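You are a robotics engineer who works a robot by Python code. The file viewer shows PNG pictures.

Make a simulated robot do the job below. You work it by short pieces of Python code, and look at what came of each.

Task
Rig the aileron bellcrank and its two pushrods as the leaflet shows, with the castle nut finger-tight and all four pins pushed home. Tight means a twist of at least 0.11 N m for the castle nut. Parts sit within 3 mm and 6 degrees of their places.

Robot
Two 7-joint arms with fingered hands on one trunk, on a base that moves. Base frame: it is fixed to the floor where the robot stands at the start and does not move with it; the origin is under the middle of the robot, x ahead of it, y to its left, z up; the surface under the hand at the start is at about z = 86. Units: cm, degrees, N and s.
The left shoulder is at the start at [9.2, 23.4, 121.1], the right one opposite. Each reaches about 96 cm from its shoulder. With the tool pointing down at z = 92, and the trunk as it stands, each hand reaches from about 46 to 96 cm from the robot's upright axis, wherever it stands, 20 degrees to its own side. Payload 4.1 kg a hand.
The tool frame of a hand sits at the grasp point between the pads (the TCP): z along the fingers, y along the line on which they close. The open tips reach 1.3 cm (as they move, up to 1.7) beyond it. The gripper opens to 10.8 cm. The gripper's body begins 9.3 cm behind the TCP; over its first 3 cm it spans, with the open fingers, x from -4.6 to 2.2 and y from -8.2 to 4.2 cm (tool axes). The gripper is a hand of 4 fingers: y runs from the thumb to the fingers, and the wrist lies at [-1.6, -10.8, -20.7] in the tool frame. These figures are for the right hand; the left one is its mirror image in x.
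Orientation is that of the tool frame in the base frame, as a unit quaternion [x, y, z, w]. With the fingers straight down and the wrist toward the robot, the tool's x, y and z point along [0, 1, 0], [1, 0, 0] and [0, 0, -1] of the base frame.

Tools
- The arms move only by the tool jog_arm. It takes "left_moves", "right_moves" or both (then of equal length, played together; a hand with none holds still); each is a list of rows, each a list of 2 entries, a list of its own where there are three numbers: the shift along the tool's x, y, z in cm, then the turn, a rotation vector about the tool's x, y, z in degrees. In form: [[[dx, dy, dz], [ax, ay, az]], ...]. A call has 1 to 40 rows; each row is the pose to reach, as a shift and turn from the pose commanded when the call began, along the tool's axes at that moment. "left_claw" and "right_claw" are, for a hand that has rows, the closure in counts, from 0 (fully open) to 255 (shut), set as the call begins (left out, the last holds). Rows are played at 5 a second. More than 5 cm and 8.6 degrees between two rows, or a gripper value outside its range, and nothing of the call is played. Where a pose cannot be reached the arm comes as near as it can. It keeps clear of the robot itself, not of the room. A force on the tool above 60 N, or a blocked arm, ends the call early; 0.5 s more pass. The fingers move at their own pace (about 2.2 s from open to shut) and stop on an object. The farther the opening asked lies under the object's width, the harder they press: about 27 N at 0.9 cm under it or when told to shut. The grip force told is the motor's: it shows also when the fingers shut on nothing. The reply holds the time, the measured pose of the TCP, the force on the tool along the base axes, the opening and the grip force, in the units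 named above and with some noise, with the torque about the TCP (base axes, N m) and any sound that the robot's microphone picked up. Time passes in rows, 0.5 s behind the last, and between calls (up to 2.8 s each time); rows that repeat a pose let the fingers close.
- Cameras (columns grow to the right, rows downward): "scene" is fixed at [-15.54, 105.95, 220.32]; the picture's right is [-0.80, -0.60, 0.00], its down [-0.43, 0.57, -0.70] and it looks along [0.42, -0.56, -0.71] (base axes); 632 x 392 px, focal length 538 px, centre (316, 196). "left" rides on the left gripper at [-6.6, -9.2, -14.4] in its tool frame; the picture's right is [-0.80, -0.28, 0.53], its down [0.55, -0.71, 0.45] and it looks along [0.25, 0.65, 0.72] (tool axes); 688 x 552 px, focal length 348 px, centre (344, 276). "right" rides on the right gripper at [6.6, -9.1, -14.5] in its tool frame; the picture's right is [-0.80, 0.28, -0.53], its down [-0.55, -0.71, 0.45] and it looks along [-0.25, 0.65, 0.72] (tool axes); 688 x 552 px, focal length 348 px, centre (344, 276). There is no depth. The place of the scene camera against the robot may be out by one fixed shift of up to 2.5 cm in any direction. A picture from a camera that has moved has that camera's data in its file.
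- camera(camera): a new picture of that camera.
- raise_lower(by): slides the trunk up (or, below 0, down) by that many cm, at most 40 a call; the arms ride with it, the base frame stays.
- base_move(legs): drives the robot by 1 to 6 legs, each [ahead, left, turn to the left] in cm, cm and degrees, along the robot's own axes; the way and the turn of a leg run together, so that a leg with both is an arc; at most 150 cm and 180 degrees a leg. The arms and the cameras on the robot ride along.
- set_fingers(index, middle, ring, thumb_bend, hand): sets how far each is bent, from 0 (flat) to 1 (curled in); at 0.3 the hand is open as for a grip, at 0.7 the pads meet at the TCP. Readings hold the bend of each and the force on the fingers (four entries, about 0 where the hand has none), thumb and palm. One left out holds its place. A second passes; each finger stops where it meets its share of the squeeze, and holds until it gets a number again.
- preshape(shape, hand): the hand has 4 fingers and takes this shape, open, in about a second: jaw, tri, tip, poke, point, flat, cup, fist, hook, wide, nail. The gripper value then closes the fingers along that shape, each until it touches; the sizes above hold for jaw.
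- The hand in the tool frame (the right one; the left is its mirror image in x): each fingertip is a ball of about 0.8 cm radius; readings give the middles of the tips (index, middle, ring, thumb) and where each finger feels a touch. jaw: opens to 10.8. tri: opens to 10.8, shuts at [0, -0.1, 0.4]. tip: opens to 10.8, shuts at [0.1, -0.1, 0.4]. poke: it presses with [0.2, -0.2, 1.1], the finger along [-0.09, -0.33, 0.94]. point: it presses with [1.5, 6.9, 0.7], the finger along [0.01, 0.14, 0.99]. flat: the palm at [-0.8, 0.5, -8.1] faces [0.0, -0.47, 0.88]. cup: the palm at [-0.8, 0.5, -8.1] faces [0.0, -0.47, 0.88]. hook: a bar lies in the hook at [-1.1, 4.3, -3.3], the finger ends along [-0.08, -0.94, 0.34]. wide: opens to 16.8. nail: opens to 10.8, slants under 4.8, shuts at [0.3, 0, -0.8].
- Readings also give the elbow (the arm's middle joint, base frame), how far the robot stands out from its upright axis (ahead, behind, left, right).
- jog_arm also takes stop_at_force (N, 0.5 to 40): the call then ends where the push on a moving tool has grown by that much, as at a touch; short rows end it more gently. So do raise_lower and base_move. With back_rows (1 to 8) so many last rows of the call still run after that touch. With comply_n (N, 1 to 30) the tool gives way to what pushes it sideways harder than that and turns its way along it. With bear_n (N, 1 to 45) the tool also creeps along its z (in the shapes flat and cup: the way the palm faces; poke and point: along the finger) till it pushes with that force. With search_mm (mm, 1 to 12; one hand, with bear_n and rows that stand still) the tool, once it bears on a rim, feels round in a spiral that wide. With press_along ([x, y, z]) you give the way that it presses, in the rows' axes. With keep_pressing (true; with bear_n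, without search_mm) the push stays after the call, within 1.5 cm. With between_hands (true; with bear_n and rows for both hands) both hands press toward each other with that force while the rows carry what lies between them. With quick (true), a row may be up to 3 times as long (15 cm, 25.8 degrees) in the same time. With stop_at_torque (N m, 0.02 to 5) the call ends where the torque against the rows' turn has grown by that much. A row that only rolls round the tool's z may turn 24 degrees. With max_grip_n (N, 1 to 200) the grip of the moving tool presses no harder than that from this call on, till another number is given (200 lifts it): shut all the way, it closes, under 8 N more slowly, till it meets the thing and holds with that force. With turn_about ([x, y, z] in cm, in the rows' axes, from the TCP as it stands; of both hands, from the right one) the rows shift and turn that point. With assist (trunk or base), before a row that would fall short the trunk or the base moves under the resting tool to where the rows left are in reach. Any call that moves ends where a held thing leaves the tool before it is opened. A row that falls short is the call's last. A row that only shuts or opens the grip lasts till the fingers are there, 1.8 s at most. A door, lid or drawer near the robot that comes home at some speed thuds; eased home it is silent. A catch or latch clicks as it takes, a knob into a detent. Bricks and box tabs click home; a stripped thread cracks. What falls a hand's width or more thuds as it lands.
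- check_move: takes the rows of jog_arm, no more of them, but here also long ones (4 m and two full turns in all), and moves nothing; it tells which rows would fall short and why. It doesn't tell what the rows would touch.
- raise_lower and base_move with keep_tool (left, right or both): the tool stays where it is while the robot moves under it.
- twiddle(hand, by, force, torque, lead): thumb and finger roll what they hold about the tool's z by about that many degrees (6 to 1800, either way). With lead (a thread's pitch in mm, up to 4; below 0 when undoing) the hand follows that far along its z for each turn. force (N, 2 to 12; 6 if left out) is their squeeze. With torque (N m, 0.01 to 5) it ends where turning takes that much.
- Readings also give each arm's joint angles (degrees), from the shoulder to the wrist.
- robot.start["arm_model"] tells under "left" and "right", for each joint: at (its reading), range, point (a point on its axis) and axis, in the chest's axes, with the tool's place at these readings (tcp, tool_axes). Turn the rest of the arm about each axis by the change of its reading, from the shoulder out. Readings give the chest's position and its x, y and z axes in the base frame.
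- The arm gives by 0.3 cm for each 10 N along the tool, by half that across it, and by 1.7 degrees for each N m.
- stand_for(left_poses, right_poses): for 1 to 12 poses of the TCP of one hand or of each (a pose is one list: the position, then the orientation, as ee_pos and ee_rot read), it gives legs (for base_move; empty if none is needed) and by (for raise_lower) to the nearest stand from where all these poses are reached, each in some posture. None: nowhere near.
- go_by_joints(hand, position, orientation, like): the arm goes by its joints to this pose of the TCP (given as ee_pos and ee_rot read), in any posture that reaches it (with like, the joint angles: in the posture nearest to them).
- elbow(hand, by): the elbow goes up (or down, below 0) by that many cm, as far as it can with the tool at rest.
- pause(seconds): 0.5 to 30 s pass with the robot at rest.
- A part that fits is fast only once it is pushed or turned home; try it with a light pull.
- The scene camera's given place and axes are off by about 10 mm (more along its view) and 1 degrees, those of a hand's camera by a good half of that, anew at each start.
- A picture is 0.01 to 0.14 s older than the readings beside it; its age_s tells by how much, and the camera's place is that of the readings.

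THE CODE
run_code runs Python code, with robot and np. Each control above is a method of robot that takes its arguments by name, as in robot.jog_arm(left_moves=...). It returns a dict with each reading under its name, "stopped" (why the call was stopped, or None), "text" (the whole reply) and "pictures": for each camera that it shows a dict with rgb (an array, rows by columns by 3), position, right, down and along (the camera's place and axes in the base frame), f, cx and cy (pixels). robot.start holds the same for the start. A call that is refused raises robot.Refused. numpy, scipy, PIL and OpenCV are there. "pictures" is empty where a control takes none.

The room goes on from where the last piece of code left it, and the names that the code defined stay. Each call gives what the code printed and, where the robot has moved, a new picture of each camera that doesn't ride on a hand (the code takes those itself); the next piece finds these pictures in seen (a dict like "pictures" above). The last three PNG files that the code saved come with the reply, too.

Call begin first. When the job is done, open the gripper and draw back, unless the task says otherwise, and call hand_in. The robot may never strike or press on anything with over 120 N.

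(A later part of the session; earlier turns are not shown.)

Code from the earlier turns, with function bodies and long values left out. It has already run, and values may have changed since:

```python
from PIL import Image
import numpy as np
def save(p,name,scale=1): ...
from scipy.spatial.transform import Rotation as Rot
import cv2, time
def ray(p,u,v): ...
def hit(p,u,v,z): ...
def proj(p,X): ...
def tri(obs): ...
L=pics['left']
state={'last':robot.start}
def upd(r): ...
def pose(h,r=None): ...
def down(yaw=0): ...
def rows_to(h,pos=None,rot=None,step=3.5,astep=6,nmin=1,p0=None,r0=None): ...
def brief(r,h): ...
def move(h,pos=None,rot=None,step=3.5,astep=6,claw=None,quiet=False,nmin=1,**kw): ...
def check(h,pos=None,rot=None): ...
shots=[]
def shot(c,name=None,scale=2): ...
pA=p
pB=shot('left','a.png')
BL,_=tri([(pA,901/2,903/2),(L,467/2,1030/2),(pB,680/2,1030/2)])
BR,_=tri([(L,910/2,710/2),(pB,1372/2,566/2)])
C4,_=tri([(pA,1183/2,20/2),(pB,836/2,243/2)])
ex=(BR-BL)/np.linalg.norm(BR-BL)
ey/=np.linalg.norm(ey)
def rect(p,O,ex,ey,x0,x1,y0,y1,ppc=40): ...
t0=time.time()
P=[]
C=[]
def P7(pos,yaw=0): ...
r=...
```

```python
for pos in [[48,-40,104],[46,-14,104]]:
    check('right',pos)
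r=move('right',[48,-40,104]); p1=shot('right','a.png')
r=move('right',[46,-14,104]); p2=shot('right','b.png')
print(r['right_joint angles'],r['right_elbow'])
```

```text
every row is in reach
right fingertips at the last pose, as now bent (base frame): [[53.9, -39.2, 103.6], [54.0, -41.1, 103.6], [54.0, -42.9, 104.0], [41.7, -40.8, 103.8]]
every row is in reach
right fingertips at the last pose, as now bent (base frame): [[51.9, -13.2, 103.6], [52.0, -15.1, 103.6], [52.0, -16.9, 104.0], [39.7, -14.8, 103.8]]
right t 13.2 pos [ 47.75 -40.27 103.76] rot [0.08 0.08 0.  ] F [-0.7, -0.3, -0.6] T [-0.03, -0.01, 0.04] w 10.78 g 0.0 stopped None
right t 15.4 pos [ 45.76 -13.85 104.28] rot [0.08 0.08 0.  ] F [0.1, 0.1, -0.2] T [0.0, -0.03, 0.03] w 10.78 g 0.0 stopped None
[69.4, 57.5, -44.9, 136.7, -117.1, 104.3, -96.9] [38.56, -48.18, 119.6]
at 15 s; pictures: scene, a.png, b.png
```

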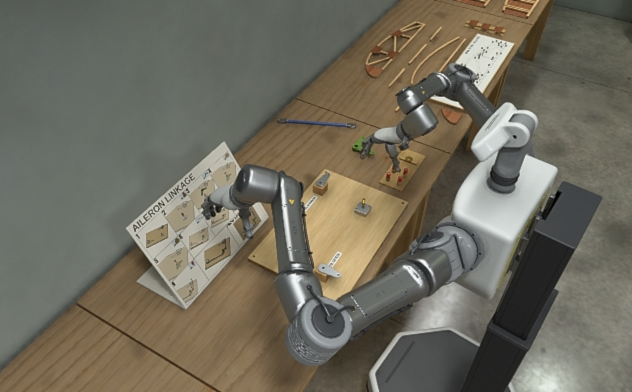

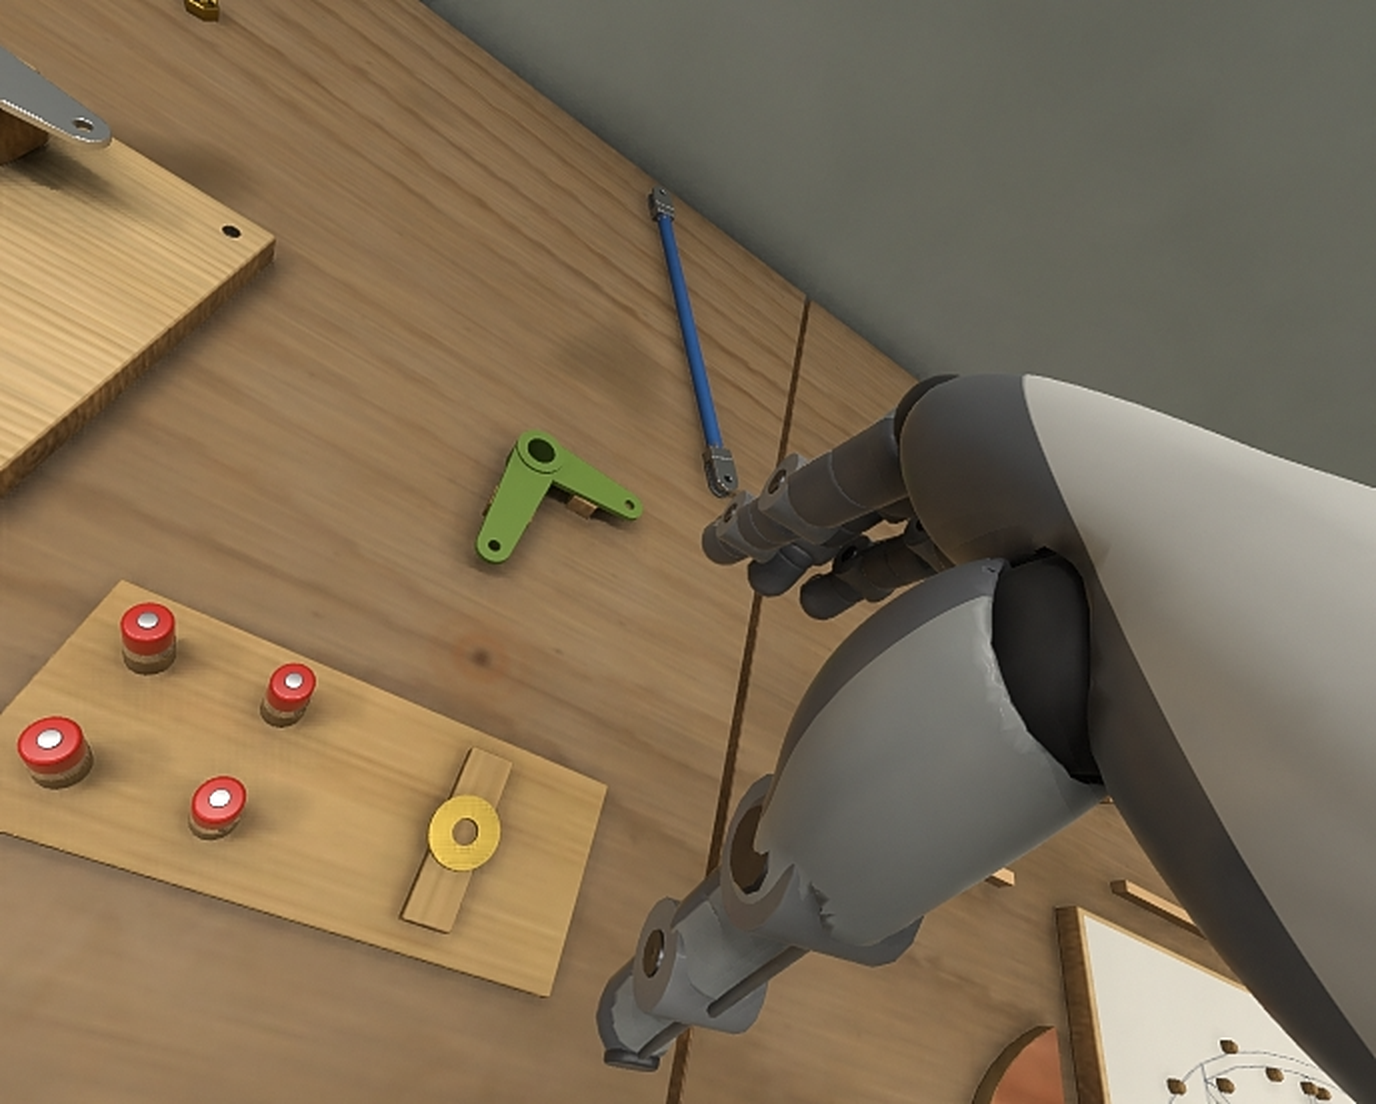

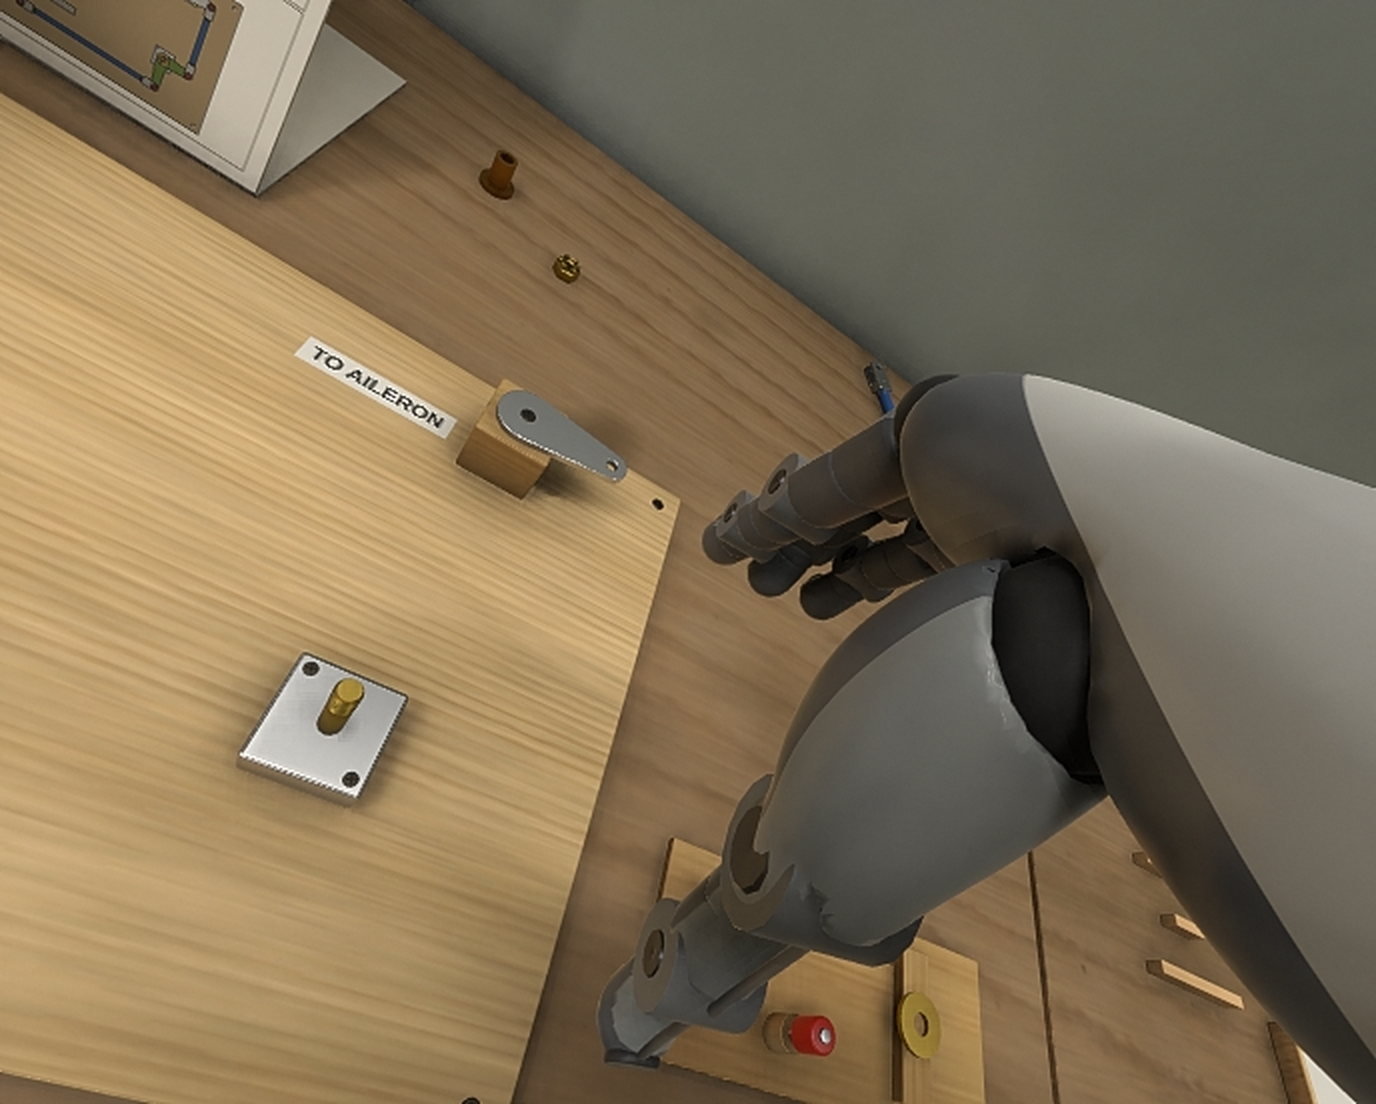

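```python
cmd={h:pose(h) for h in ['left','right']}
cmd['right']=(cmd['right'][0],down(0)); cmd['left']=(cmd['left'][0],down(0))
log=[]
def move(h,pos=None,rot=None,step=3.5,astep=6,claw=None,quiet=False,nmin=1,gain=0.0,hold=0,**kw):
    p0,r0=cmd[h]
    pos=p0 if pos is None else np.array(pos,float); rot=r0 if rot is None else rot
    rows=rows_to(h,pos,rot,step,astep,nmin,p0,r0)
    rows+= [rows[-1]]*hold
    assert len(rows)<=40,len(rows)
    a={h+'_moves':rows}
    if claw is not None:a[h+'_claw']=claw
    r=upd(robot.jog_arm(**a,**kw))
    pm,rm=pose(h,r)
    if r['stopped'] or 'bear_n' in kw or 'comply_n' in kw or np.linalg.norm(pm-pos)>0.6:
        ang=np.linalg.norm((rm*rot.inv()).as_rotvec(degrees=True))
        cmd[h]=(pm,rot if ang<0.7 else rm)
        print('  [cmd reset to measured]', [l for l in r['text'].split('\n') if not l.startswith(('left_','right_','time','trunk','robot x','stands','chest'))])
    else:
        cmd[h]=(pos+gain*(pm-pos),rot)
    log.append((h,pos,pm))
    if not quiet: brief(r,h)
    return r
def check(h,pos=None,rot=None):
    rows=rows_to(h,pos,rot,4.5,8,1,*cmd[h])
    r=robot.check_move(**{h+'_moves':rows}); t=r['text']
    ok=t.startswith('every row is in reach')
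    if not ok: print(pos,t)
    return ok
def shot(c,name=None,scale=2):
    r=robot.camera(camera=c); p=r['pictures'][c]
    if c!='scene':
        p['tcp'],p['rot']=pose(c); p['cmd']=cmd[c]
    p['cam']=c; p['id']=len(shots); shots.append(p)
    if name: save(p,name,scale)
    return p
cal=[p1,p2]
for pos,yaw,tilt in [([52,-18,100],0,0),([55,-22,106],20,0),([58,-20,102],40,0),([62,-14,104],60,0),([60,-26,110],10,15),([55,-25,104],-20,0),([52,-20,103],-40,0),([54,-32,102],-30,10),([56,-34,100],0,0),([58,-36,104],35,10)]:
    rot=down(yaw)*Rot.from_euler('x',tilt,degrees=True)
    if check('right',pos,rot):
        r=move('right',pos,rot,hold=2); cal.append(shot('right'))
def sheet(ps,name,cols=4,s=0.6):
    ims=[cv2.resize(p['rgb'],None,fx=s,fy=s,interpolation=cv2.INTER_AREA) for p in ps]
    while len(ims)%cols: ims.append(ims[0]*0)
    Image.fromarray(np.vstack([np.hstack(ims[i:i+cols]) for i in range(0,len(ims),cols)])).save(name)
sheet(cal,'a.png')
```

```text
right t 17.4 pos [ 52.29 -17.89  99.97] rot [0.08 0.08 0.  ] F [-0.3, -0.3, -0.4] T [-0.02, -0.01, 0.05] w 10.78 g 0.0 stopped None
right t 18.9 pos [ 55.39 -21.99 105.81] rot [-0.08 -0.08 20.04] F [-0.3, 0.2, 0.3] T [0.0, 0.01, 0.0] w 10.78 g 0.0 stopped None
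right t 20.3 pos [ 58.4  -19.97 102.08] rot [-0.17 -0.17 39.95] F [0.3, -0.5, 0.3] T [0.0, 0.0, 0.02] w 10.78 g 0.0 stopped None
[62, -14, 104] right hand would fall short: row 1, 2, 3 (row 1: joint 7 at its end (1 is at the shoulder); short by 2.0 cm and 5.0 degrees; another posture of the arm reaches the last pose; with assist the robot looks for a place from which the rows are in reach)
right fingertips at the last pose, as now bent (base frame): [[64.5, -8.2, 103.5], [66.2, -9.1, 103.5], [67.8, -10.0, 103.9], [59.8, -19.6, 103.7]]
right t 22.0 pos [ 60.29 -25.88 109.99] rot [-1.06 15.05 10.01] F [0.5, 0.8, -0.1] T [0.01, 0.02, 0.0] w 10.78 g 0.1 stopped None
right t 23.7 pos [ 55.34 -24.95 103.94] rot [  0.08  -0.41 -19.95] F [0.6, -0.4, -0.6] T [0.0, 0.02, -0.03] w 10.78 g 0.0 stopped None
right t 25.2 pos [ 52.25 -19.93 102.97] rot [ -0.08  -0.08 -39.95] F [0.1, -0.4, 0.1] T [0.0, 0.0, 0.04] w 10.78 g 0.0 stopped None
right t 26.7 pos [ 54.25 -32.02 101.95] rot [  2.3    9.85 -29.79] F [-0.5, 0.0, 0.6] T [0.04, -0.02, 0.03] w 10.78 g 0.1 stopped None
right t 28.6 pos [ 56.34 -33.9   99.91] rot [-0.16  0.   -0.08] F [1.5, 0.1, -0.2] T [0.0, 0.0, 0.0] w 10.78 g 0.1 stopped None
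[58, -36, 104] right hand would fall short: row 4, 5 (row 4: joint 7 at its end (1 is at the shoulder); short by 0.7 cm and 5.0 degrees; another posture of the arm reaches the last pose; with assist the robot looks for a place from which the rows are in reach)
right fingertips at the last pose, as now bent (base frame): [[62.6, -31.8, 102.4], [63.8, -33.3, 102.4], [64.9, -34.7, 102.8], [53.7, -40.0, 104.8]]
at 29 s; pictures: scene, a.png
```

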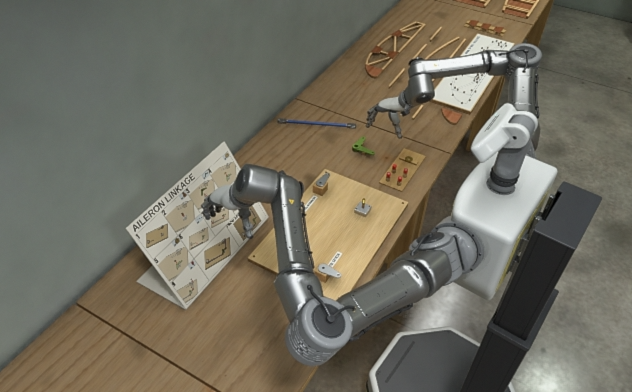

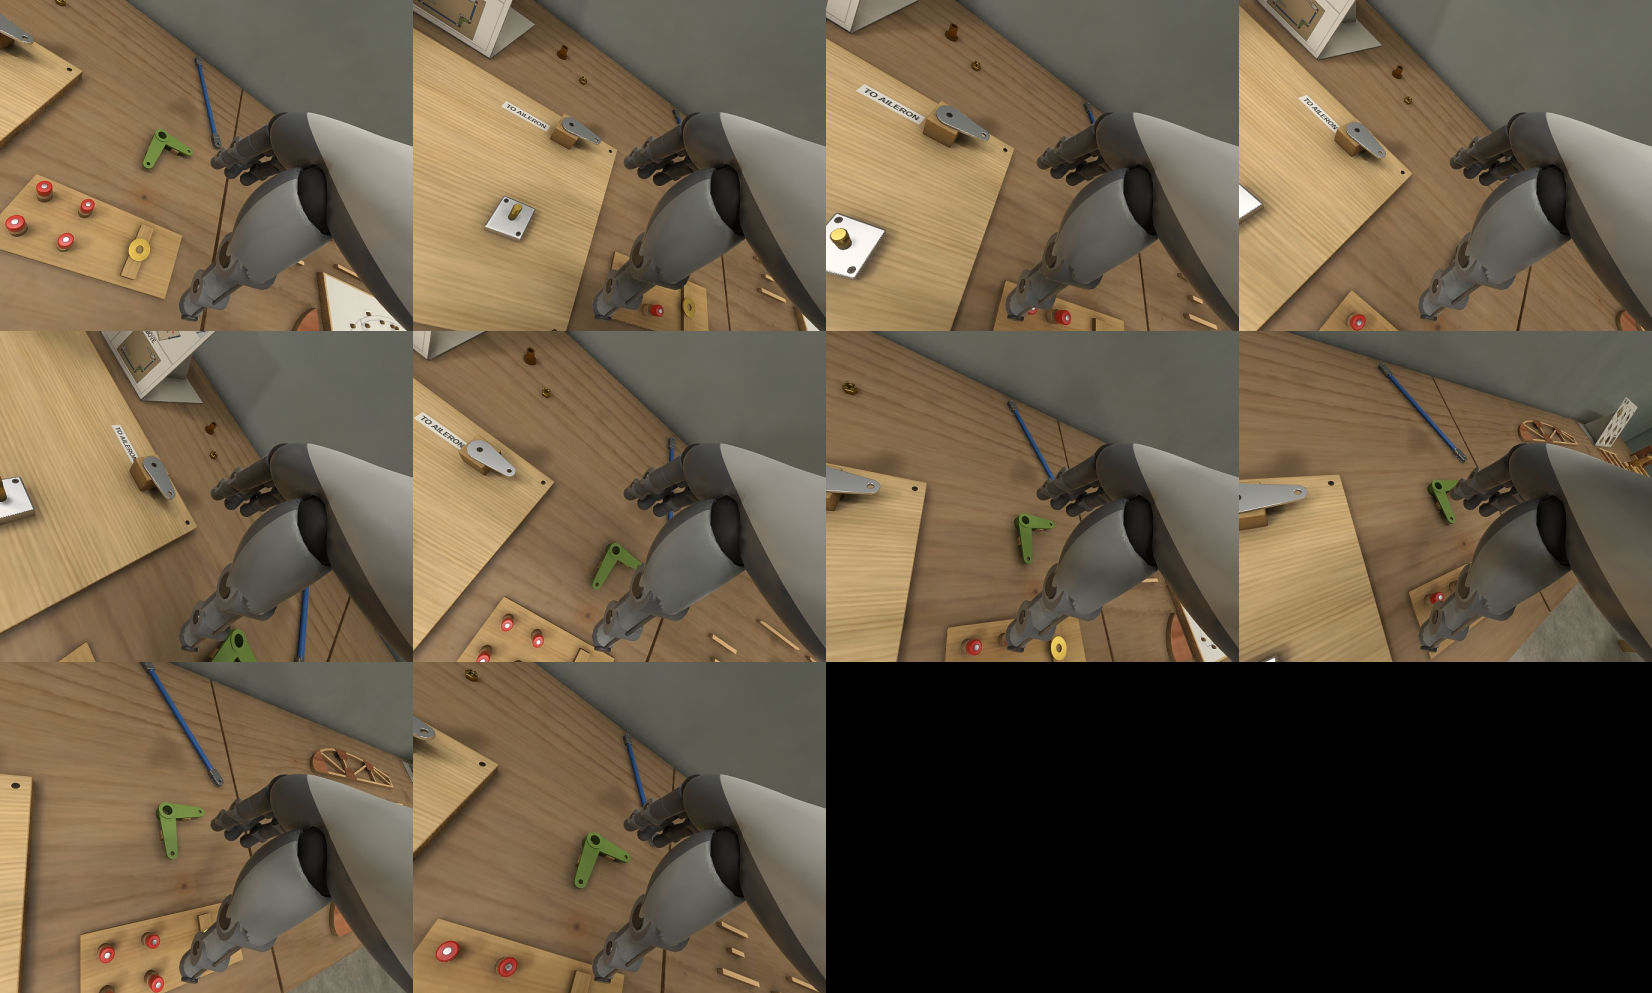

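```python
from scipy.optimize import least_squares
from scipy.sparse import lil_matrix
handmask=np.ones((552,688),np.uint8)*255
cv2.fillPoly(handmask,[np.array([(340,262),(380,220),(440,195),(460,178),(520,178),(688,232),(688,552),(625,552),(545,420),(470,475),(440,492),(420,485),(385,525),(335,545),(290,540),(290,490),(320,440),(355,425),(360,385),(385,375),(410,320),(365,305)])],0)
def ortho(p,x0,x1,y0,y1,z,ppc=20,interp=cv2.INTER_CUBIC,img=None):
    # up = +x, left = +y
    xs=x1-(np.arange(int((x1-x0)*ppc))+0.5)/ppc; ys=y1-(np.arange(int((y1-y0)*ppc))+0.5)/ppc
    X=np.stack(np.broadcast_arrays(xs[:,None],ys[None,:],z),-1)
    uv=proj(p,X).astype(np.float32)
    uv[((X-p['position'])@p['along'])<1]=-100
    return cv2.remap(p['rgb'] if img is None else img,uv[...,0],uv[...,1],interp)
sift=cv2.SIFT_create(contrastThreshold=0.015,edgeThreshold=8)
def feats(p,box=(28,100,-60,40),z=88,ppc=12,mask=None):
    x0,x1,y0,y1=box
    if mask is None: mask=handmask if p['cam']=='right' else handmask[:,::-1].copy()
    o=ortho(p,x0,x1,y0,y1,z,ppc); m=ortho(p,x0,x1,y0,y1,z,ppc,cv2.INTER_NEAREST,mask)
    m=cv2.erode(m,np.ones((9,9),np.uint8))
    k,d=sift.detectAndCompute(cv2.cvtColor(o,cv2.COLOR_RGB2GRAY),m)
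    keep=[i for i,kk in enumerate(k) if kk.size<14]
    XY=np.array([[x1-(k[i].pt[1]+0.5-0.25)/ppc,y1-(k[i].pt[0]+0.5-0.25)/ppc,z] for i in keep])
    return XY,proj(p,XY),d[keep]
def tracks_of(ps,F,maxd=3):
    par={}
    def find(a):
        while par.setdefault(a,a)!=a: a=par[a]
        return a
    bf=cv2.BFMatcher()
    for i in range(len(ps)):
        for j in range(i+1,len(ps)):
            for m in bf.knnMatch(F[i][2],F[j][2],k=2):
                a,b=m[0].queryIdx,m[0].trainIdx
                if m[0].distance<0.72*m[1].distance and np.linalg.norm(F[i][0][a]-F[j][0][b])<maxd:
                    par[find((i,)+tuple(F[i][1][a].round(2)))]=find((j,)+tuple(F[j][1][b].round(2)))
    T={}
    for a in list(par): T.setdefault(find(a),[]).append(a)
    return [t for t in T.values() if len(set(x[0] for x in t))==len(t) and len(t)>=3]
F=[feats(p) for p in cal]; T=tracks_of(cal,F); print([len(f[0]) for f in F],len(T),sum(map(len,T)))
def Rc(p): return np.array([p['right'],p['down'],p['along']]).T
def BA(ps,T,he0=np.zeros(6),sp=0.08,sr=0.1,fit_f=False):
    n=len(ps); ci=np.array([x[0] for t in T for x in t]); uv=np.array([x[1:] for t in T for x in t]); pi=np.array([k for k,t in enumerate(T) for x in t])
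    X0=np.array([tri([(ps[x[0]],x[1],x[2]) for x in t])[0] for t in T])
    Rs=Rot.from_matrix(np.array([Rc(p) for p in ps])); Cs=np.array([p['position'] for p in ps])
    def cams(v):
        he=v[:6]; e=v[8:8+6*n].reshape(n,6)
        return Cs+Rs.apply(he[:3])+e[:,:3], Rot.from_rotvec(e[:,3:],degrees=True)*Rs*Rot.from_rotvec(he[3:],degrees=True),e
    def res(v):
        C,Rr,e=cams(v); X=v[8+6*n:].reshape(-1,3)
        q=Rr[ci].inv().apply(X[pi]-C[ci]); xy=q[:,:2]/q[:,2:]
        xy=xy*(1+v[7]*(xy**2).sum(1,keepdims=True))
        r=(xy*(347.9+v[6])+[343.5,275.5]-uv)/0.4
        r=r/np.sqrt(np.sqrt(1+(r**2).sum(1,keepdims=True)/2))
        return np.r_[r.ravel(),(e/[sp,sp,sp,sr,sr,sr]).ravel(),v[:6]/[.6,.6,.6,.7,.7,.7],v[6]/(5 if fit_f else 1e-3),v[7]/(0.05 if fit_f else 1e-6)]
    v=np.r_[he0,0,0,np.zeros(6*n),X0.ravel()]
    for it in range(25):
        r=res(v); J=np.zeros((len(r),len(v)))
        for k in range(8+6*n):
            d=np.zeros(len(v)); d[k]=1e-6; J[:,k]=(res(v+d)-r)/1e-6
        for a in range(3):
            d=np.zeros(len(v)); d[8+6*n+a::3]=1e-6; g=(res(v+d)-r)[:2*len(pi)]/1e-6
            J[np.arange(2*len(pi)),8+6*n+3*np.repeat(pi,2)+a]=g
        H=J.T@J; st=np.linalg.solve(H+1e-3*np.eye(len(v)),-J.T@r)
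        s=1
        while (res(v+s*st)**2).sum()>(r**2).sum() and s>1e-3: s/=2
        v=v+s*st
        if np.abs(s*st).max()<1e-3: break
    C,Rr,e=cams(v); X=v[8+6*n:].reshape(-1,3)
    q=Rr[ci].inv().apply(X[pi]-C[ci]); xy=q[:,:2]/q[:,2:]; xy=xy*(1+v[7]*(xy**2).sum(1,keepdims=True))
    err=np.linalg.norm(xy*(347.9+v[6])+[343.5,275.5]-uv,axis=1)
    te=np.array([err[pi==k].max() for k in range(len(T))])
    sd=np.sqrt(np.diag(np.linalg.inv(H+1e-6*np.eye(len(v))))[:8])
    return dict(he=v[:6],fk=v[6:8],e=e,X=X,te=te,err=err,sd=sd,C=C,R=Rr)
B=BA(cal,T); print(B['he'],B['sd'],np.median(B['err']))
T2=[t for t,e in zip(T,B['te']) if e<1.2]; print(len(T2))
B=BA(cal,T2,B['he']); print(B['he'],B['sd'],np.median(B['err'])); print(B['e'])
B2=BA(cal,T2,B['he'],fit_f=True); print(B2['he'],B2['fk']*[1,100],B2['sd'],np.median(B2['err']))
print(np.sort(B['X'][:,2]))
```

```text
[575, 1332, 694, 785, 1181, 636, 444, 615, 436, 359] 229 911
[-0.16 -0.64  0.54  0.18  0.    0.21] [0.17 0.13 0.23 0.12 0.11 0.13 0.   0.  ] 0.18827745190165127
172
[-0.13 -0.65  0.54  0.18 -0.04  0.18] [0.17 0.14 0.24 0.13 0.12 0.15 0.   0.  ] 0.26498357781331455
[[ 0.01 -0.01  0.04 -0.03  0.   -0.01]
 [ 0.    0.01  0.   -0.02  0.02  0.02]
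 [ 0.02 -0.02  0.03 -0.02 -0.03  0.02]
 [ 0.01  0.02 -0.02  0.07  0.01 -0.03]
 [-0.04 -0.01 -0.04 -0.    0.01 -0.  ]
 [-0.    0.   -0.01  0.    0.01  0.01]
 [-0.   -0.01 -0.03 -0.03  0.01 -0.07]
 [-0.01  0.02  0.06  0.03 -0.03  0.04]
 [-0.01  0.01 -0.03  0.03  0.   -0.02]
 [ 0.03 -0.02 -0.01 -0.03 -0.01  0.04]]
[-0.16 -0.64  0.51  0.19 -0.02  0.19] [ 0.45 -0.01] [0.18 0.14 0.24 0.13 0.13 0.15 1.09 0.  ] 0.2609386843046483
[84.65 85.69 85.72 85.79 85.79 85.82 85.85 85.87 85.88 85.91 85.91 85.93 85.94 85.94 85.94 85.97 85.97 85.97 85.97 85.97 85.97 85.98 85.98 86.
 86.   86.01 86.01 86.01 86.02 86.03 86.03 86.04 86.04 86.04 86.05 86.05 86.05 86.05 86.05 86.05 86.05 86.06 86.06 86.06 86.06 86.06 86.07 86.07
 86.08 86.08 86.09 86.09 86.09 86.1  86.11 86.11 86.12 86.12 86.13 86.14 86.14 86.15 86.15 86.15 86.15 86.16 86.16 86.16 86.17 86.18 86.19 86.19
 86.2  86.2  86.2  86.2  86.21 86.21 86.25 86.26 86.29 86.3  86.34 86.38 86.41 86.42 86.55 86.56 86.57 86.65 86.7  86.72 86.72 86.95 86.96 86.97
 87.01 87.01 87.16 87.16 87.18 87.18 87.2  87.25 87.38 87.45 87.62 87.7  87.73 87.75 87.8  87.81 87.83 87.83 87.84 87.85 87.87 87.88 87.9  87.91
 87.91 87.94 87.96 87.97 87.99 87.99 88.   88.02 88.03 88.05 88.06 88.06 88.07 88.08 88.08 88.09 88.11 88.11 88.13 88.13 88.14 88.14 88.15 88.17
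 88.3  88.3  88.31 88.34 88.36 88.38 88.4  88.41 88.5  88.5  88.51 88.57 88.7  88.81 89.1  89.23 89.5  89.51 89.62 89.81 89.92 90.12 90.17 90.35
 91.84 91.89 92.06 92.33]
at 29 s; pictures: none, as the robot has not moved
```

```python
HE={'right':B['he'].copy(),'left':np.zeros(6)}
def fix(p):
    q=dict(p); R_=Rot.from_matrix(Rc(p)); he=HE[p['cam']]
    q['position']=p['position']+R_.apply(he[:3]); M=(R_*Rot.from_rotvec(he[3:],degrees=True)).as_matrix()
    q['right'],q['down'],q['along']=M.T; q['cx']=343.5;q['cy']=275.5
    return q
cs=np.array([p['rot'].inv().apply(p['position']-p['tcp']) for p in cal[2:]]); print(cs,cs.mean(0))
rr=Rot.concatenate([p['cmd'][1].inv()*Rot.from_matrix(Rc(p)) for p in cal[2:]]); np.set_printoptions(precision=4);print(rr.mean().as_matrix().T,np.degrees((rr*rr.mean().inv()).magnitude())); np.set_printoptions(precision=2)
CT={'right':(cs.mean(0),rr.mean())}
def toolcam(p):
    c,r_=CT[p['cam']]; M=r_.as_matrix().T
    q=dict(p); q['position']=c; q['right'],q['down'],q['along']=M
    return fix(q)
def crop(p,u0,v0,w,h,s,marks=(),lines=(),grid=0,gamma=1):
    im=p['rgb'] if isinstance(p,dict) else p
    M=np.array([[s,0,(-u0+0.5)*s-0.5],[0,s,(-v0+0.5)*s-0.5]],float)
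    o=cv2.warpAffine(im,M,(int(w*s),int(h*s)),flags=cv2.INTER_CUBIC)
    if gamma!=1: o=(255*(o/255.)**gamma).astype(np.uint8)
    f=lambda uv:(np.asarray(uv)@M[:,:2].T+M[:,2])
    for L_ in lines:
        col=(0,255,255)
        if isinstance(L_,tuple): L_,col=L_
        cv2.polylines(o,[np.round(f(L_)*16).astype(np.int32)],False,col,1,cv2.LINE_AA,4)
    for m in marks:
        x,y=np.round(f(m)).astype(int); cv2.drawMarker(o,(int(x),int(y)),(255,0,255),cv2.MARKER_CROSS,12,1)
    if grid:
        for u in range(int(np.ceil(u0/grid))*grid,int(u0+w),grid):
            x=int(round(f([u,0])[0])); cv2.line(o,(x,0),(x,8),(255,255,255),1); cv2.putText(o,str(u),(x-12,20),0,0.4,(255,255,255),1,cv2.LINE_AA)
        for v in range(int(np.ceil(v0/grid))*grid,int(v0+h),grid):
            y=int(round(f([0,v])[1])); cv2.line(o,(0,y),(8,y),(255,255,255),1); cv2.putText(o,str(v),(10,y+4),0,0.4,(255,255,255),1,cv2.LINE_AA)
    return o
def circ(c,r,n=(0,0,1),N=48):
    n=np.array(n,float); n/=np.linalg.norm(n); a=np.cross(n,[0,1,0] if abs(n[1])<0.9 else [1,0,0]); a/=np.linalg.norm(a); b=np.cross(n,a)
    t=np.linspace(0,2*np.pi,N+1)[:,None]; return np.array(c)+r*(np.cos(t)*a+np.sin(t)*b)
def ball(p,c,r=0.8): return proj(p,circ(c,r,np.array(c)-p['position']))
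def out(im,name='a.png'): Image.fromarray(im).save(name)
q=toolcam(cal[-1]); tips=state['last']['right_fingertips']
out(crop(q,270,190,220,362,4,lines=[ball(q,t) for t in tips],grid=20,gamma=0.7))
```

```text
[[  6.65  -9.28 -14.33]
 [  6.6   -9.14 -14.54]
 [  6.72  -9.15 -14.29]
 [  6.56  -9.14 -14.37]
 [  6.66  -9.17 -14.5 ]
 [  6.66  -9.14 -14.34]
 [  6.62  -9.13 -14.39]
 [  6.47  -9.33 -14.44]] [  6.62  -9.18 -14.4 ]
[[-0.7972  0.2833 -0.5332]
 [-0.5499 -0.7051  0.4476]
 [-0.2491  0.6501  0.7179]] [0.1901 0.0936 0.2722 0.2351 0.3525 0.1209 0.2964 0.1021]
at 29 s; pictures: a.png
```

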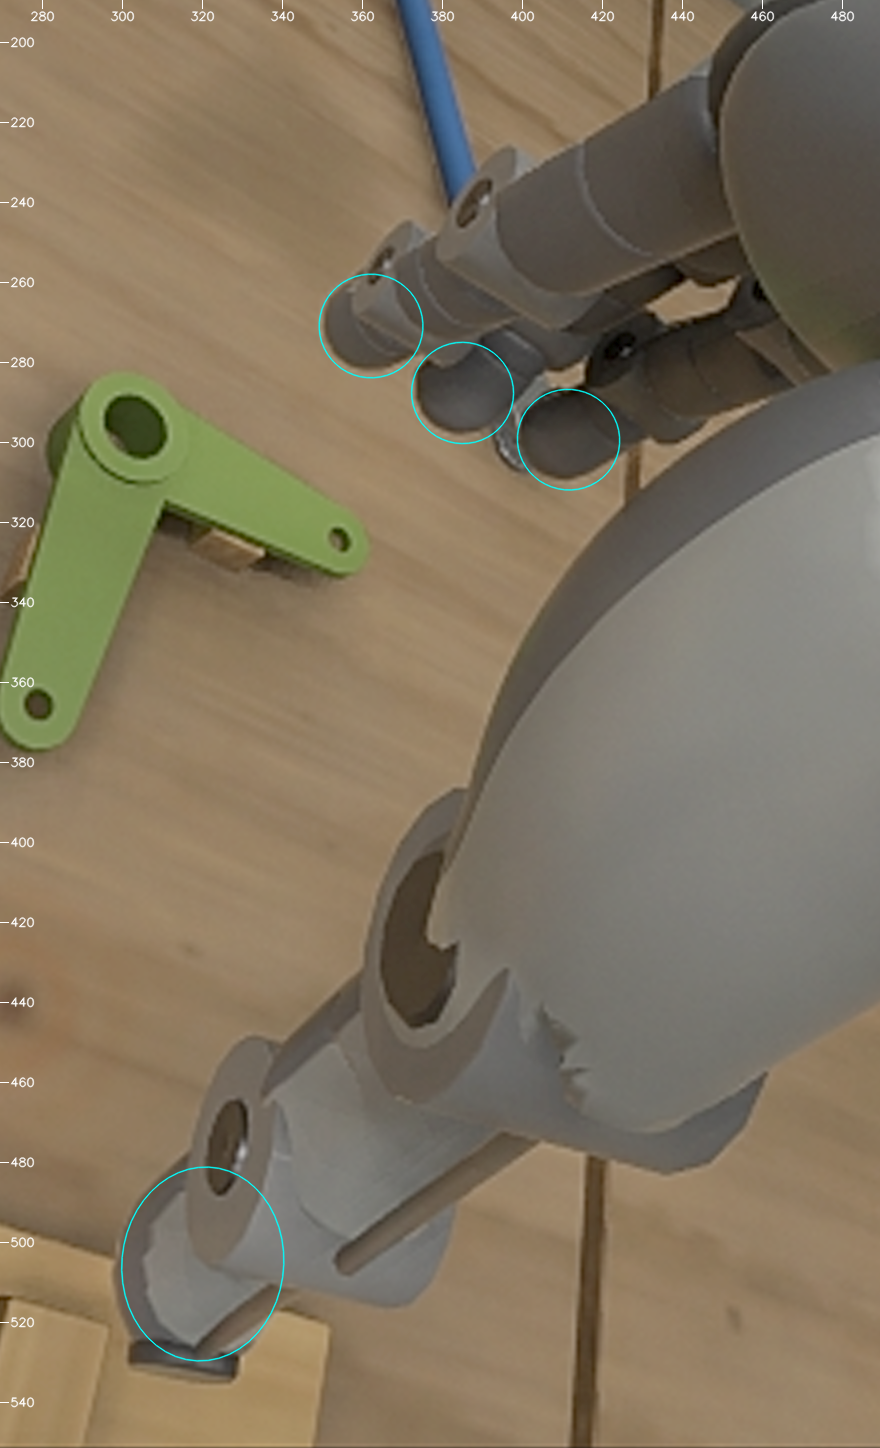

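```python
def withpose(p,C,R_):
    q=dict(p); q['position']=np.array(C); q['right'],q['down'],q['along']=R_.as_matrix().T; q['cx']=343.5;q['cy']=275.5; return q
calq=[withpose(p,B['C'][i],B['R'][i]) for i,p in enumerate(cal)]
def around(q,X,w=60,s=6,**kw):
    u,v=proj(q,X); return crop(q,round(u-w/2),round(v-w/2),w,w,s,grid=kw.pop('grid',10),**kw)
def tile(ims,cols=4):
    H=max(i.shape[0] for i in ims);W=max(i.shape[1] for i in ims)
    ims=[np.pad(i,((0,H-i.shape[0]),(0,W-i.shape[1]),(0,0))) for i in ims]
    while len(ims)%cols: ims.append(ims[0]*0)
    return np.vstack([np.hstack(ims[i:i+cols]) for i in range(0,len(ims),cols)])
out(tile([around(calq[1],[45,-3,91],100,7),around(calq[2],[45,-3,91],100,7)],2),'a.png')
out(tile([around(calq[i],[84.5,5.5,87.5],50,7,gamma=0.7) for i in [1,2,3,4]]+[around(calq[i],[81.5,-2,86.5],50,7,gamma=0.7) for i in [1,2,4,6]]),'b.png')
```

```text
at 29 s; pictures: a.png, b.png
```

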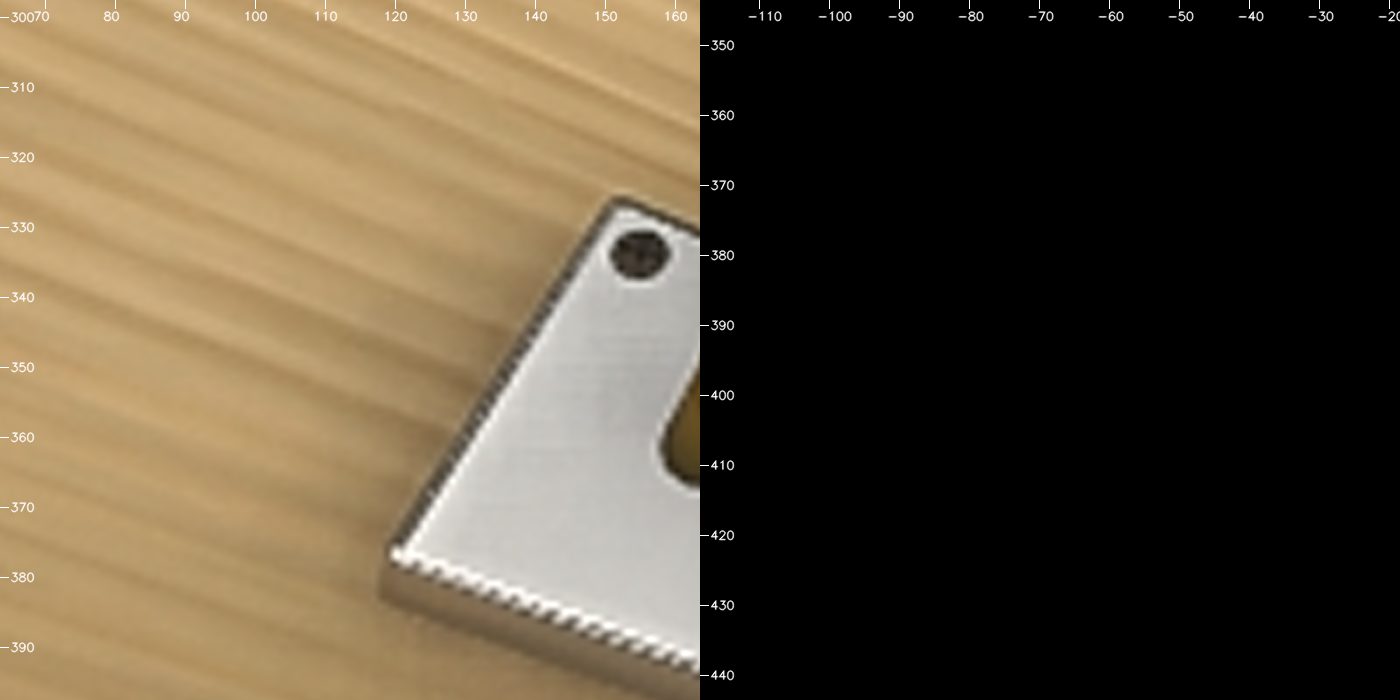

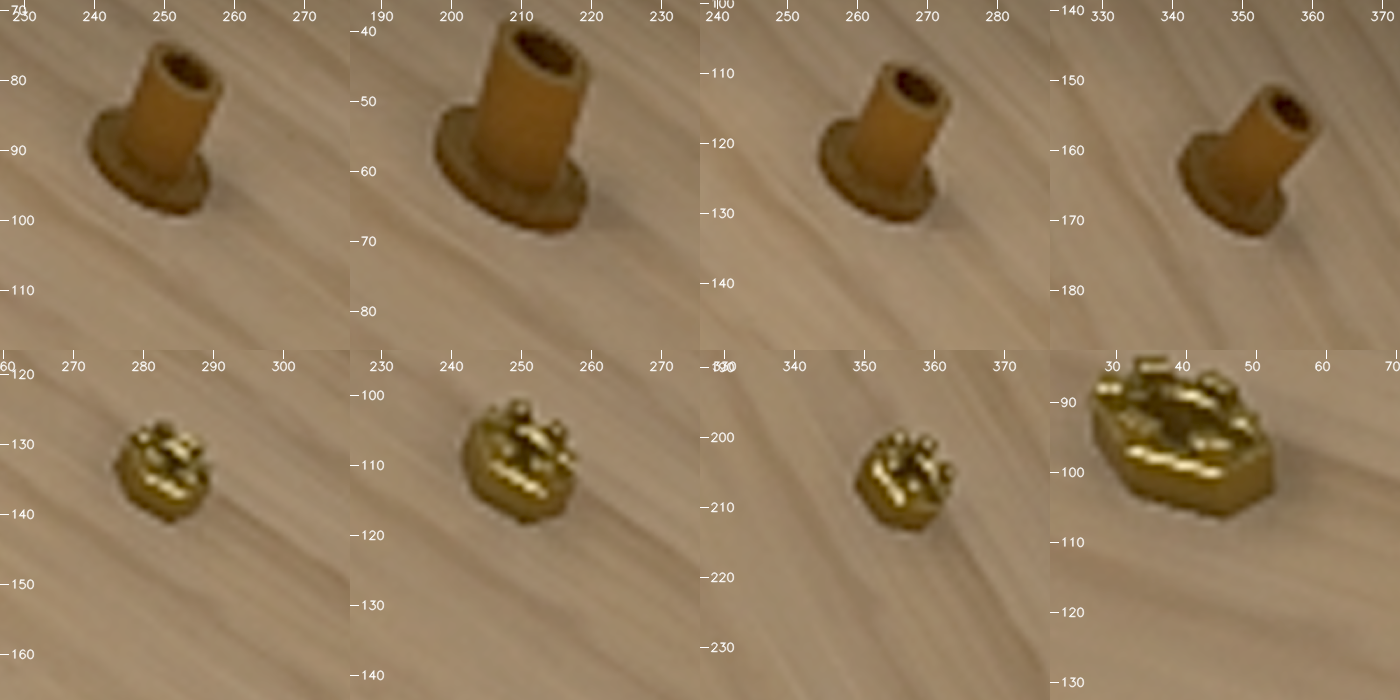

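```python
print('bush top',tri([(calq[1],253,78.8),(calq[2],213.5,43),(calq[3],268.3,112.2),(calq[4],357,154.3)]))
print('nut',tri([(calq[1],283.3,132),(calq[2],250.5,108.5),(calq[4],356.5,204.5),(calq[6],40,93)]))
print('stud top',tri([(calq[1],349/2-.5,690/2-.5),(calq[2],(840-826)/.6,235/.6)]))
out(tile([crop(calq[1],110,315,100,100,7,grid=10),crop(calq[2],0,350,110,120,6,grid=10)],2),'a.png')
out(tile([ortho(calq[1],30,72,-20,20,87.8,18),ortho(calq[0],35,77,-48,-8,87.8,18)],2),'b.png')
```

```text
bush top (array([86.18,  6.55, 88.51]), [[0.2, -0.1], [-0.3, -0.0], [0.1, -0.0], [-0.1, 0.1]])
nut (array([82.74, -1.05, 86.81]), [[0.2, 0.5], [-0.3, -0.7], [0.3, 0.5], [-1.0, -0.3]])
stud top (array([46.24, -6.18, 93.32]), [[0.2, 0.8], [-0.3, -1.3]])
at 29 s; pictures: a.png, b.png
```

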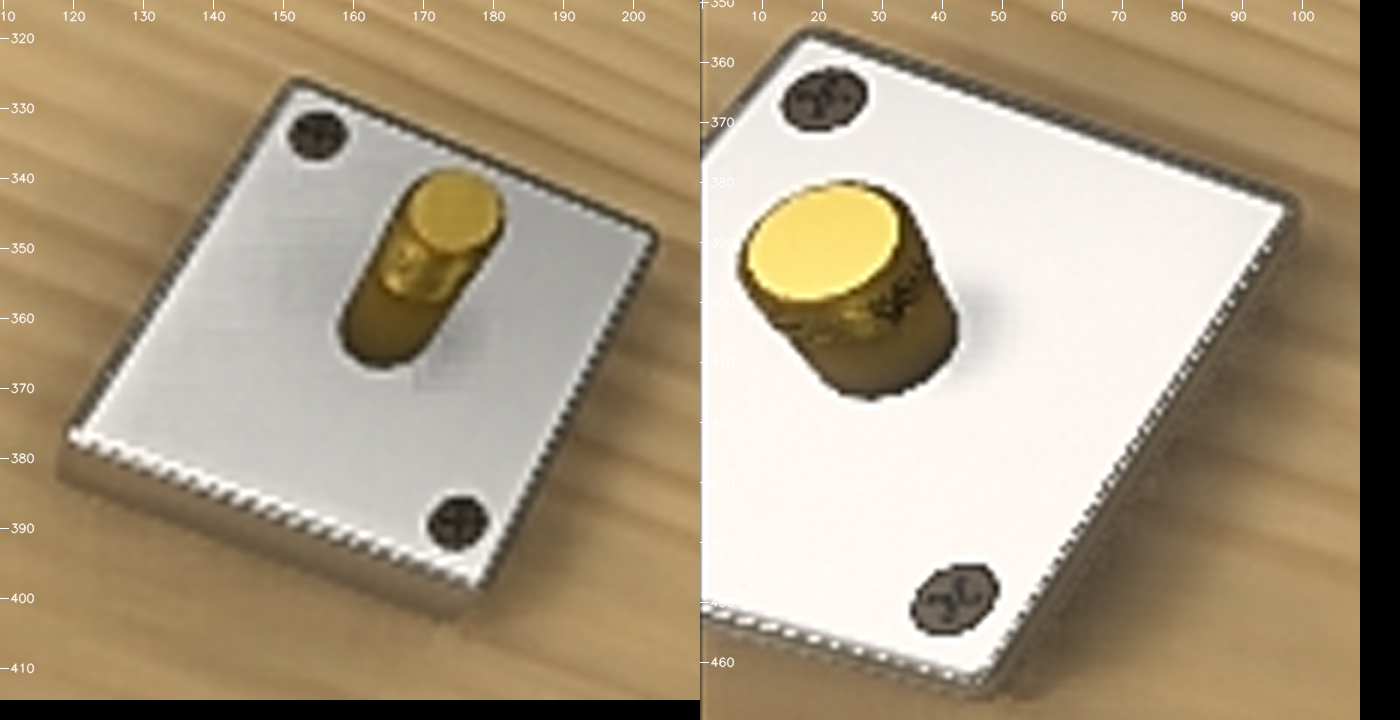

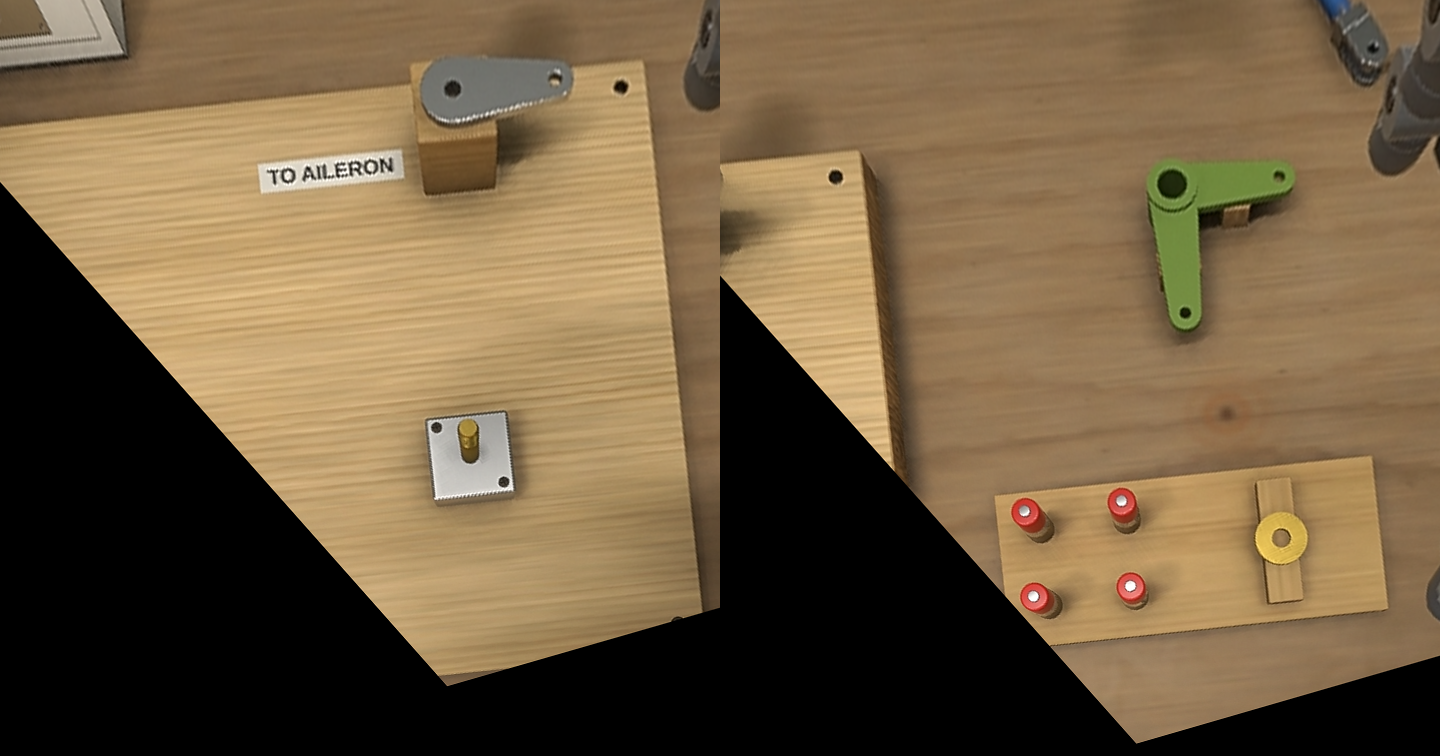

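```python
cmd['right']=(cmd['right'][0]+[0.3,0.05,-0.05],cmd['right'][1])
r=move('right',[62,-24,104],down(0),hold=2)
def grip(h,c,n=2,**kw):
    r=upd(robot.jog_arm(**{h+'_moves':[[[0,0,0],[0,0,0]]]*n,h+'_claw':int(c)},**kw)); return r
ims=[];tab={}
for sh in ['tri','tip','nail']:
    r=upd(robot.preshape(shape=sh,hand='right'))
    for c in [120,170,200,220,240,255]:
        r=grip('right',c,4)
        print(sh,c,r['right_grip_width'],r['right_fingertips'],r['right_grasp_force'])
        tab[sh,c]=(r['right_grip_width'],r['right_fingertips'])
        if c in(170,220):
            q=toolcam(shot('right')); ims.append(crop(q,280,220,220,260,2,marks=[proj(q,[0,0,0])],gamma=0.7))
    grip('right',100,4)
out(tile([ims[i] for i in [0,2,4,1,3,5]],3))
```

```text
right t 30.1 pos [ 62.03 -23.94 103.95] rot [-0.16  0.   -0.16] F [0.1, -1.3, -0.6] T [-0.02, 0.0, -0.01] w 10.78 g 0.1 stopped None
tri 120 5.68 [[1.03, 3.65, 0.46], [-0.98, 3.62, 0.49], [-2.75, -0.82, -6.09], [-0.44, -3.7, 0.28]] 0.2
tri 170 3.5 [[0.92, 2.51, 0.36], [-0.89, 2.61, 0.41], [-2.75, -0.82, -6.09], [-0.23, -2.59, 0.3]] 0.1
tri 200 2.07 [[1.01, 1.89, 0.47], [-0.93, 1.92, 0.5], [-2.72, -0.82, -5.89], [-0.07, -1.86, 0.28]] 0.0
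tri 220 1.38 [[0.9, 1.53, 0.51], [-0.88, 1.49, 0.46], [-2.7, -0.73, -6.01], [-0.02, -1.55, 0.32]] 0.1
tri 240 0.47 [[1.0, 1.06, 0.5], [-0.91, 1.13, 0.34], [-2.71, -0.84, -5.88], [-0.08, -1.14, 0.37]] 0.0
tri 255 0.0 [[1.21, 0.66, 0.48], [-1.13, -0.65, -0.22], [-2.72, -0.69, -6.82], [0.33, 0.22, 0.11]] 27.1
tip 120 5.66 [[-0.09, 3.65, 0.34], [-0.91, -0.41, -5.13], [-2.74, -0.8, -6.0], [-0.31, -3.6, 0.31]] 0.1
tip 170 3.6 [[0.01, 2.53, 0.42], [-0.91, -0.41, -5.13], [-2.66, -0.74, -5.9], [-0.19, -2.58, 0.33]] 0.0
tip 200 2.06 [[-0.04, 1.87, 0.48], [-0.91, -0.41, -5.13], [-2.71, -0.87, -5.98], [-0.05, -2.04, 0.32]] 0.1
tip 220 1.44 [[0.16, 1.49, 0.37], [-0.91, -0.41, -5.13], [-2.71, -0.87, -5.98], [0.0, -1.52, 0.29]] 0.1
tip 240 0.47 [[0.15, 0.98, 0.63], [-0.91, -0.41, -5.13], [-2.71, -0.87, -5.98], [0.04, -1.17, 0.35]] 0.0
tip 255 0.02 [[0.16, 0.42, 0.36], [-0.9, -0.46, -5.98], [-2.65, -0.67, -6.82], [0.27, -0.54, 0.31]] 26.9
nail 120 5.72 [[0.0, 3.6, -0.3], [-0.85, -0.43, -5.15], [-2.67, -0.71, -6.05], [-0.32, -3.69, -0.53]] 0.1
nail 170 3.6 [[0.1, 2.65, -0.85], [-1.0, -0.41, -5.01], [-2.76, -0.79, -5.99], [-0.05, -2.6, -0.99]] 0.0
nail 200 2.35 [[0.18, 1.91, -0.68], [-0.9, -0.41, -5.15], [-2.76, -0.79, -5.99], [0.07, -1.96, -0.9]] 0.0
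nail 220 1.48 [[0.2, 1.54, -0.8], [-0.9, -0.41, -5.15], [-2.76, -0.79, -5.99], [0.16, -1.61, -0.91]] 0.2
nail 240 0.56 [[0.29, 1.06, -0.77], [-0.9, -0.41, -5.15], [-2.76, -0.79, -5.99], [0.28, -1.08, -0.93]] 0.0
nail 255 0.0 [[0.37, 0.43, -0.77], [-0.98, -0.4, -5.88], [-2.66, -0.7, -6.73], [0.26, -0.49, -1.03]] 26.5
at 67 s; pictures: scene, a.png
```

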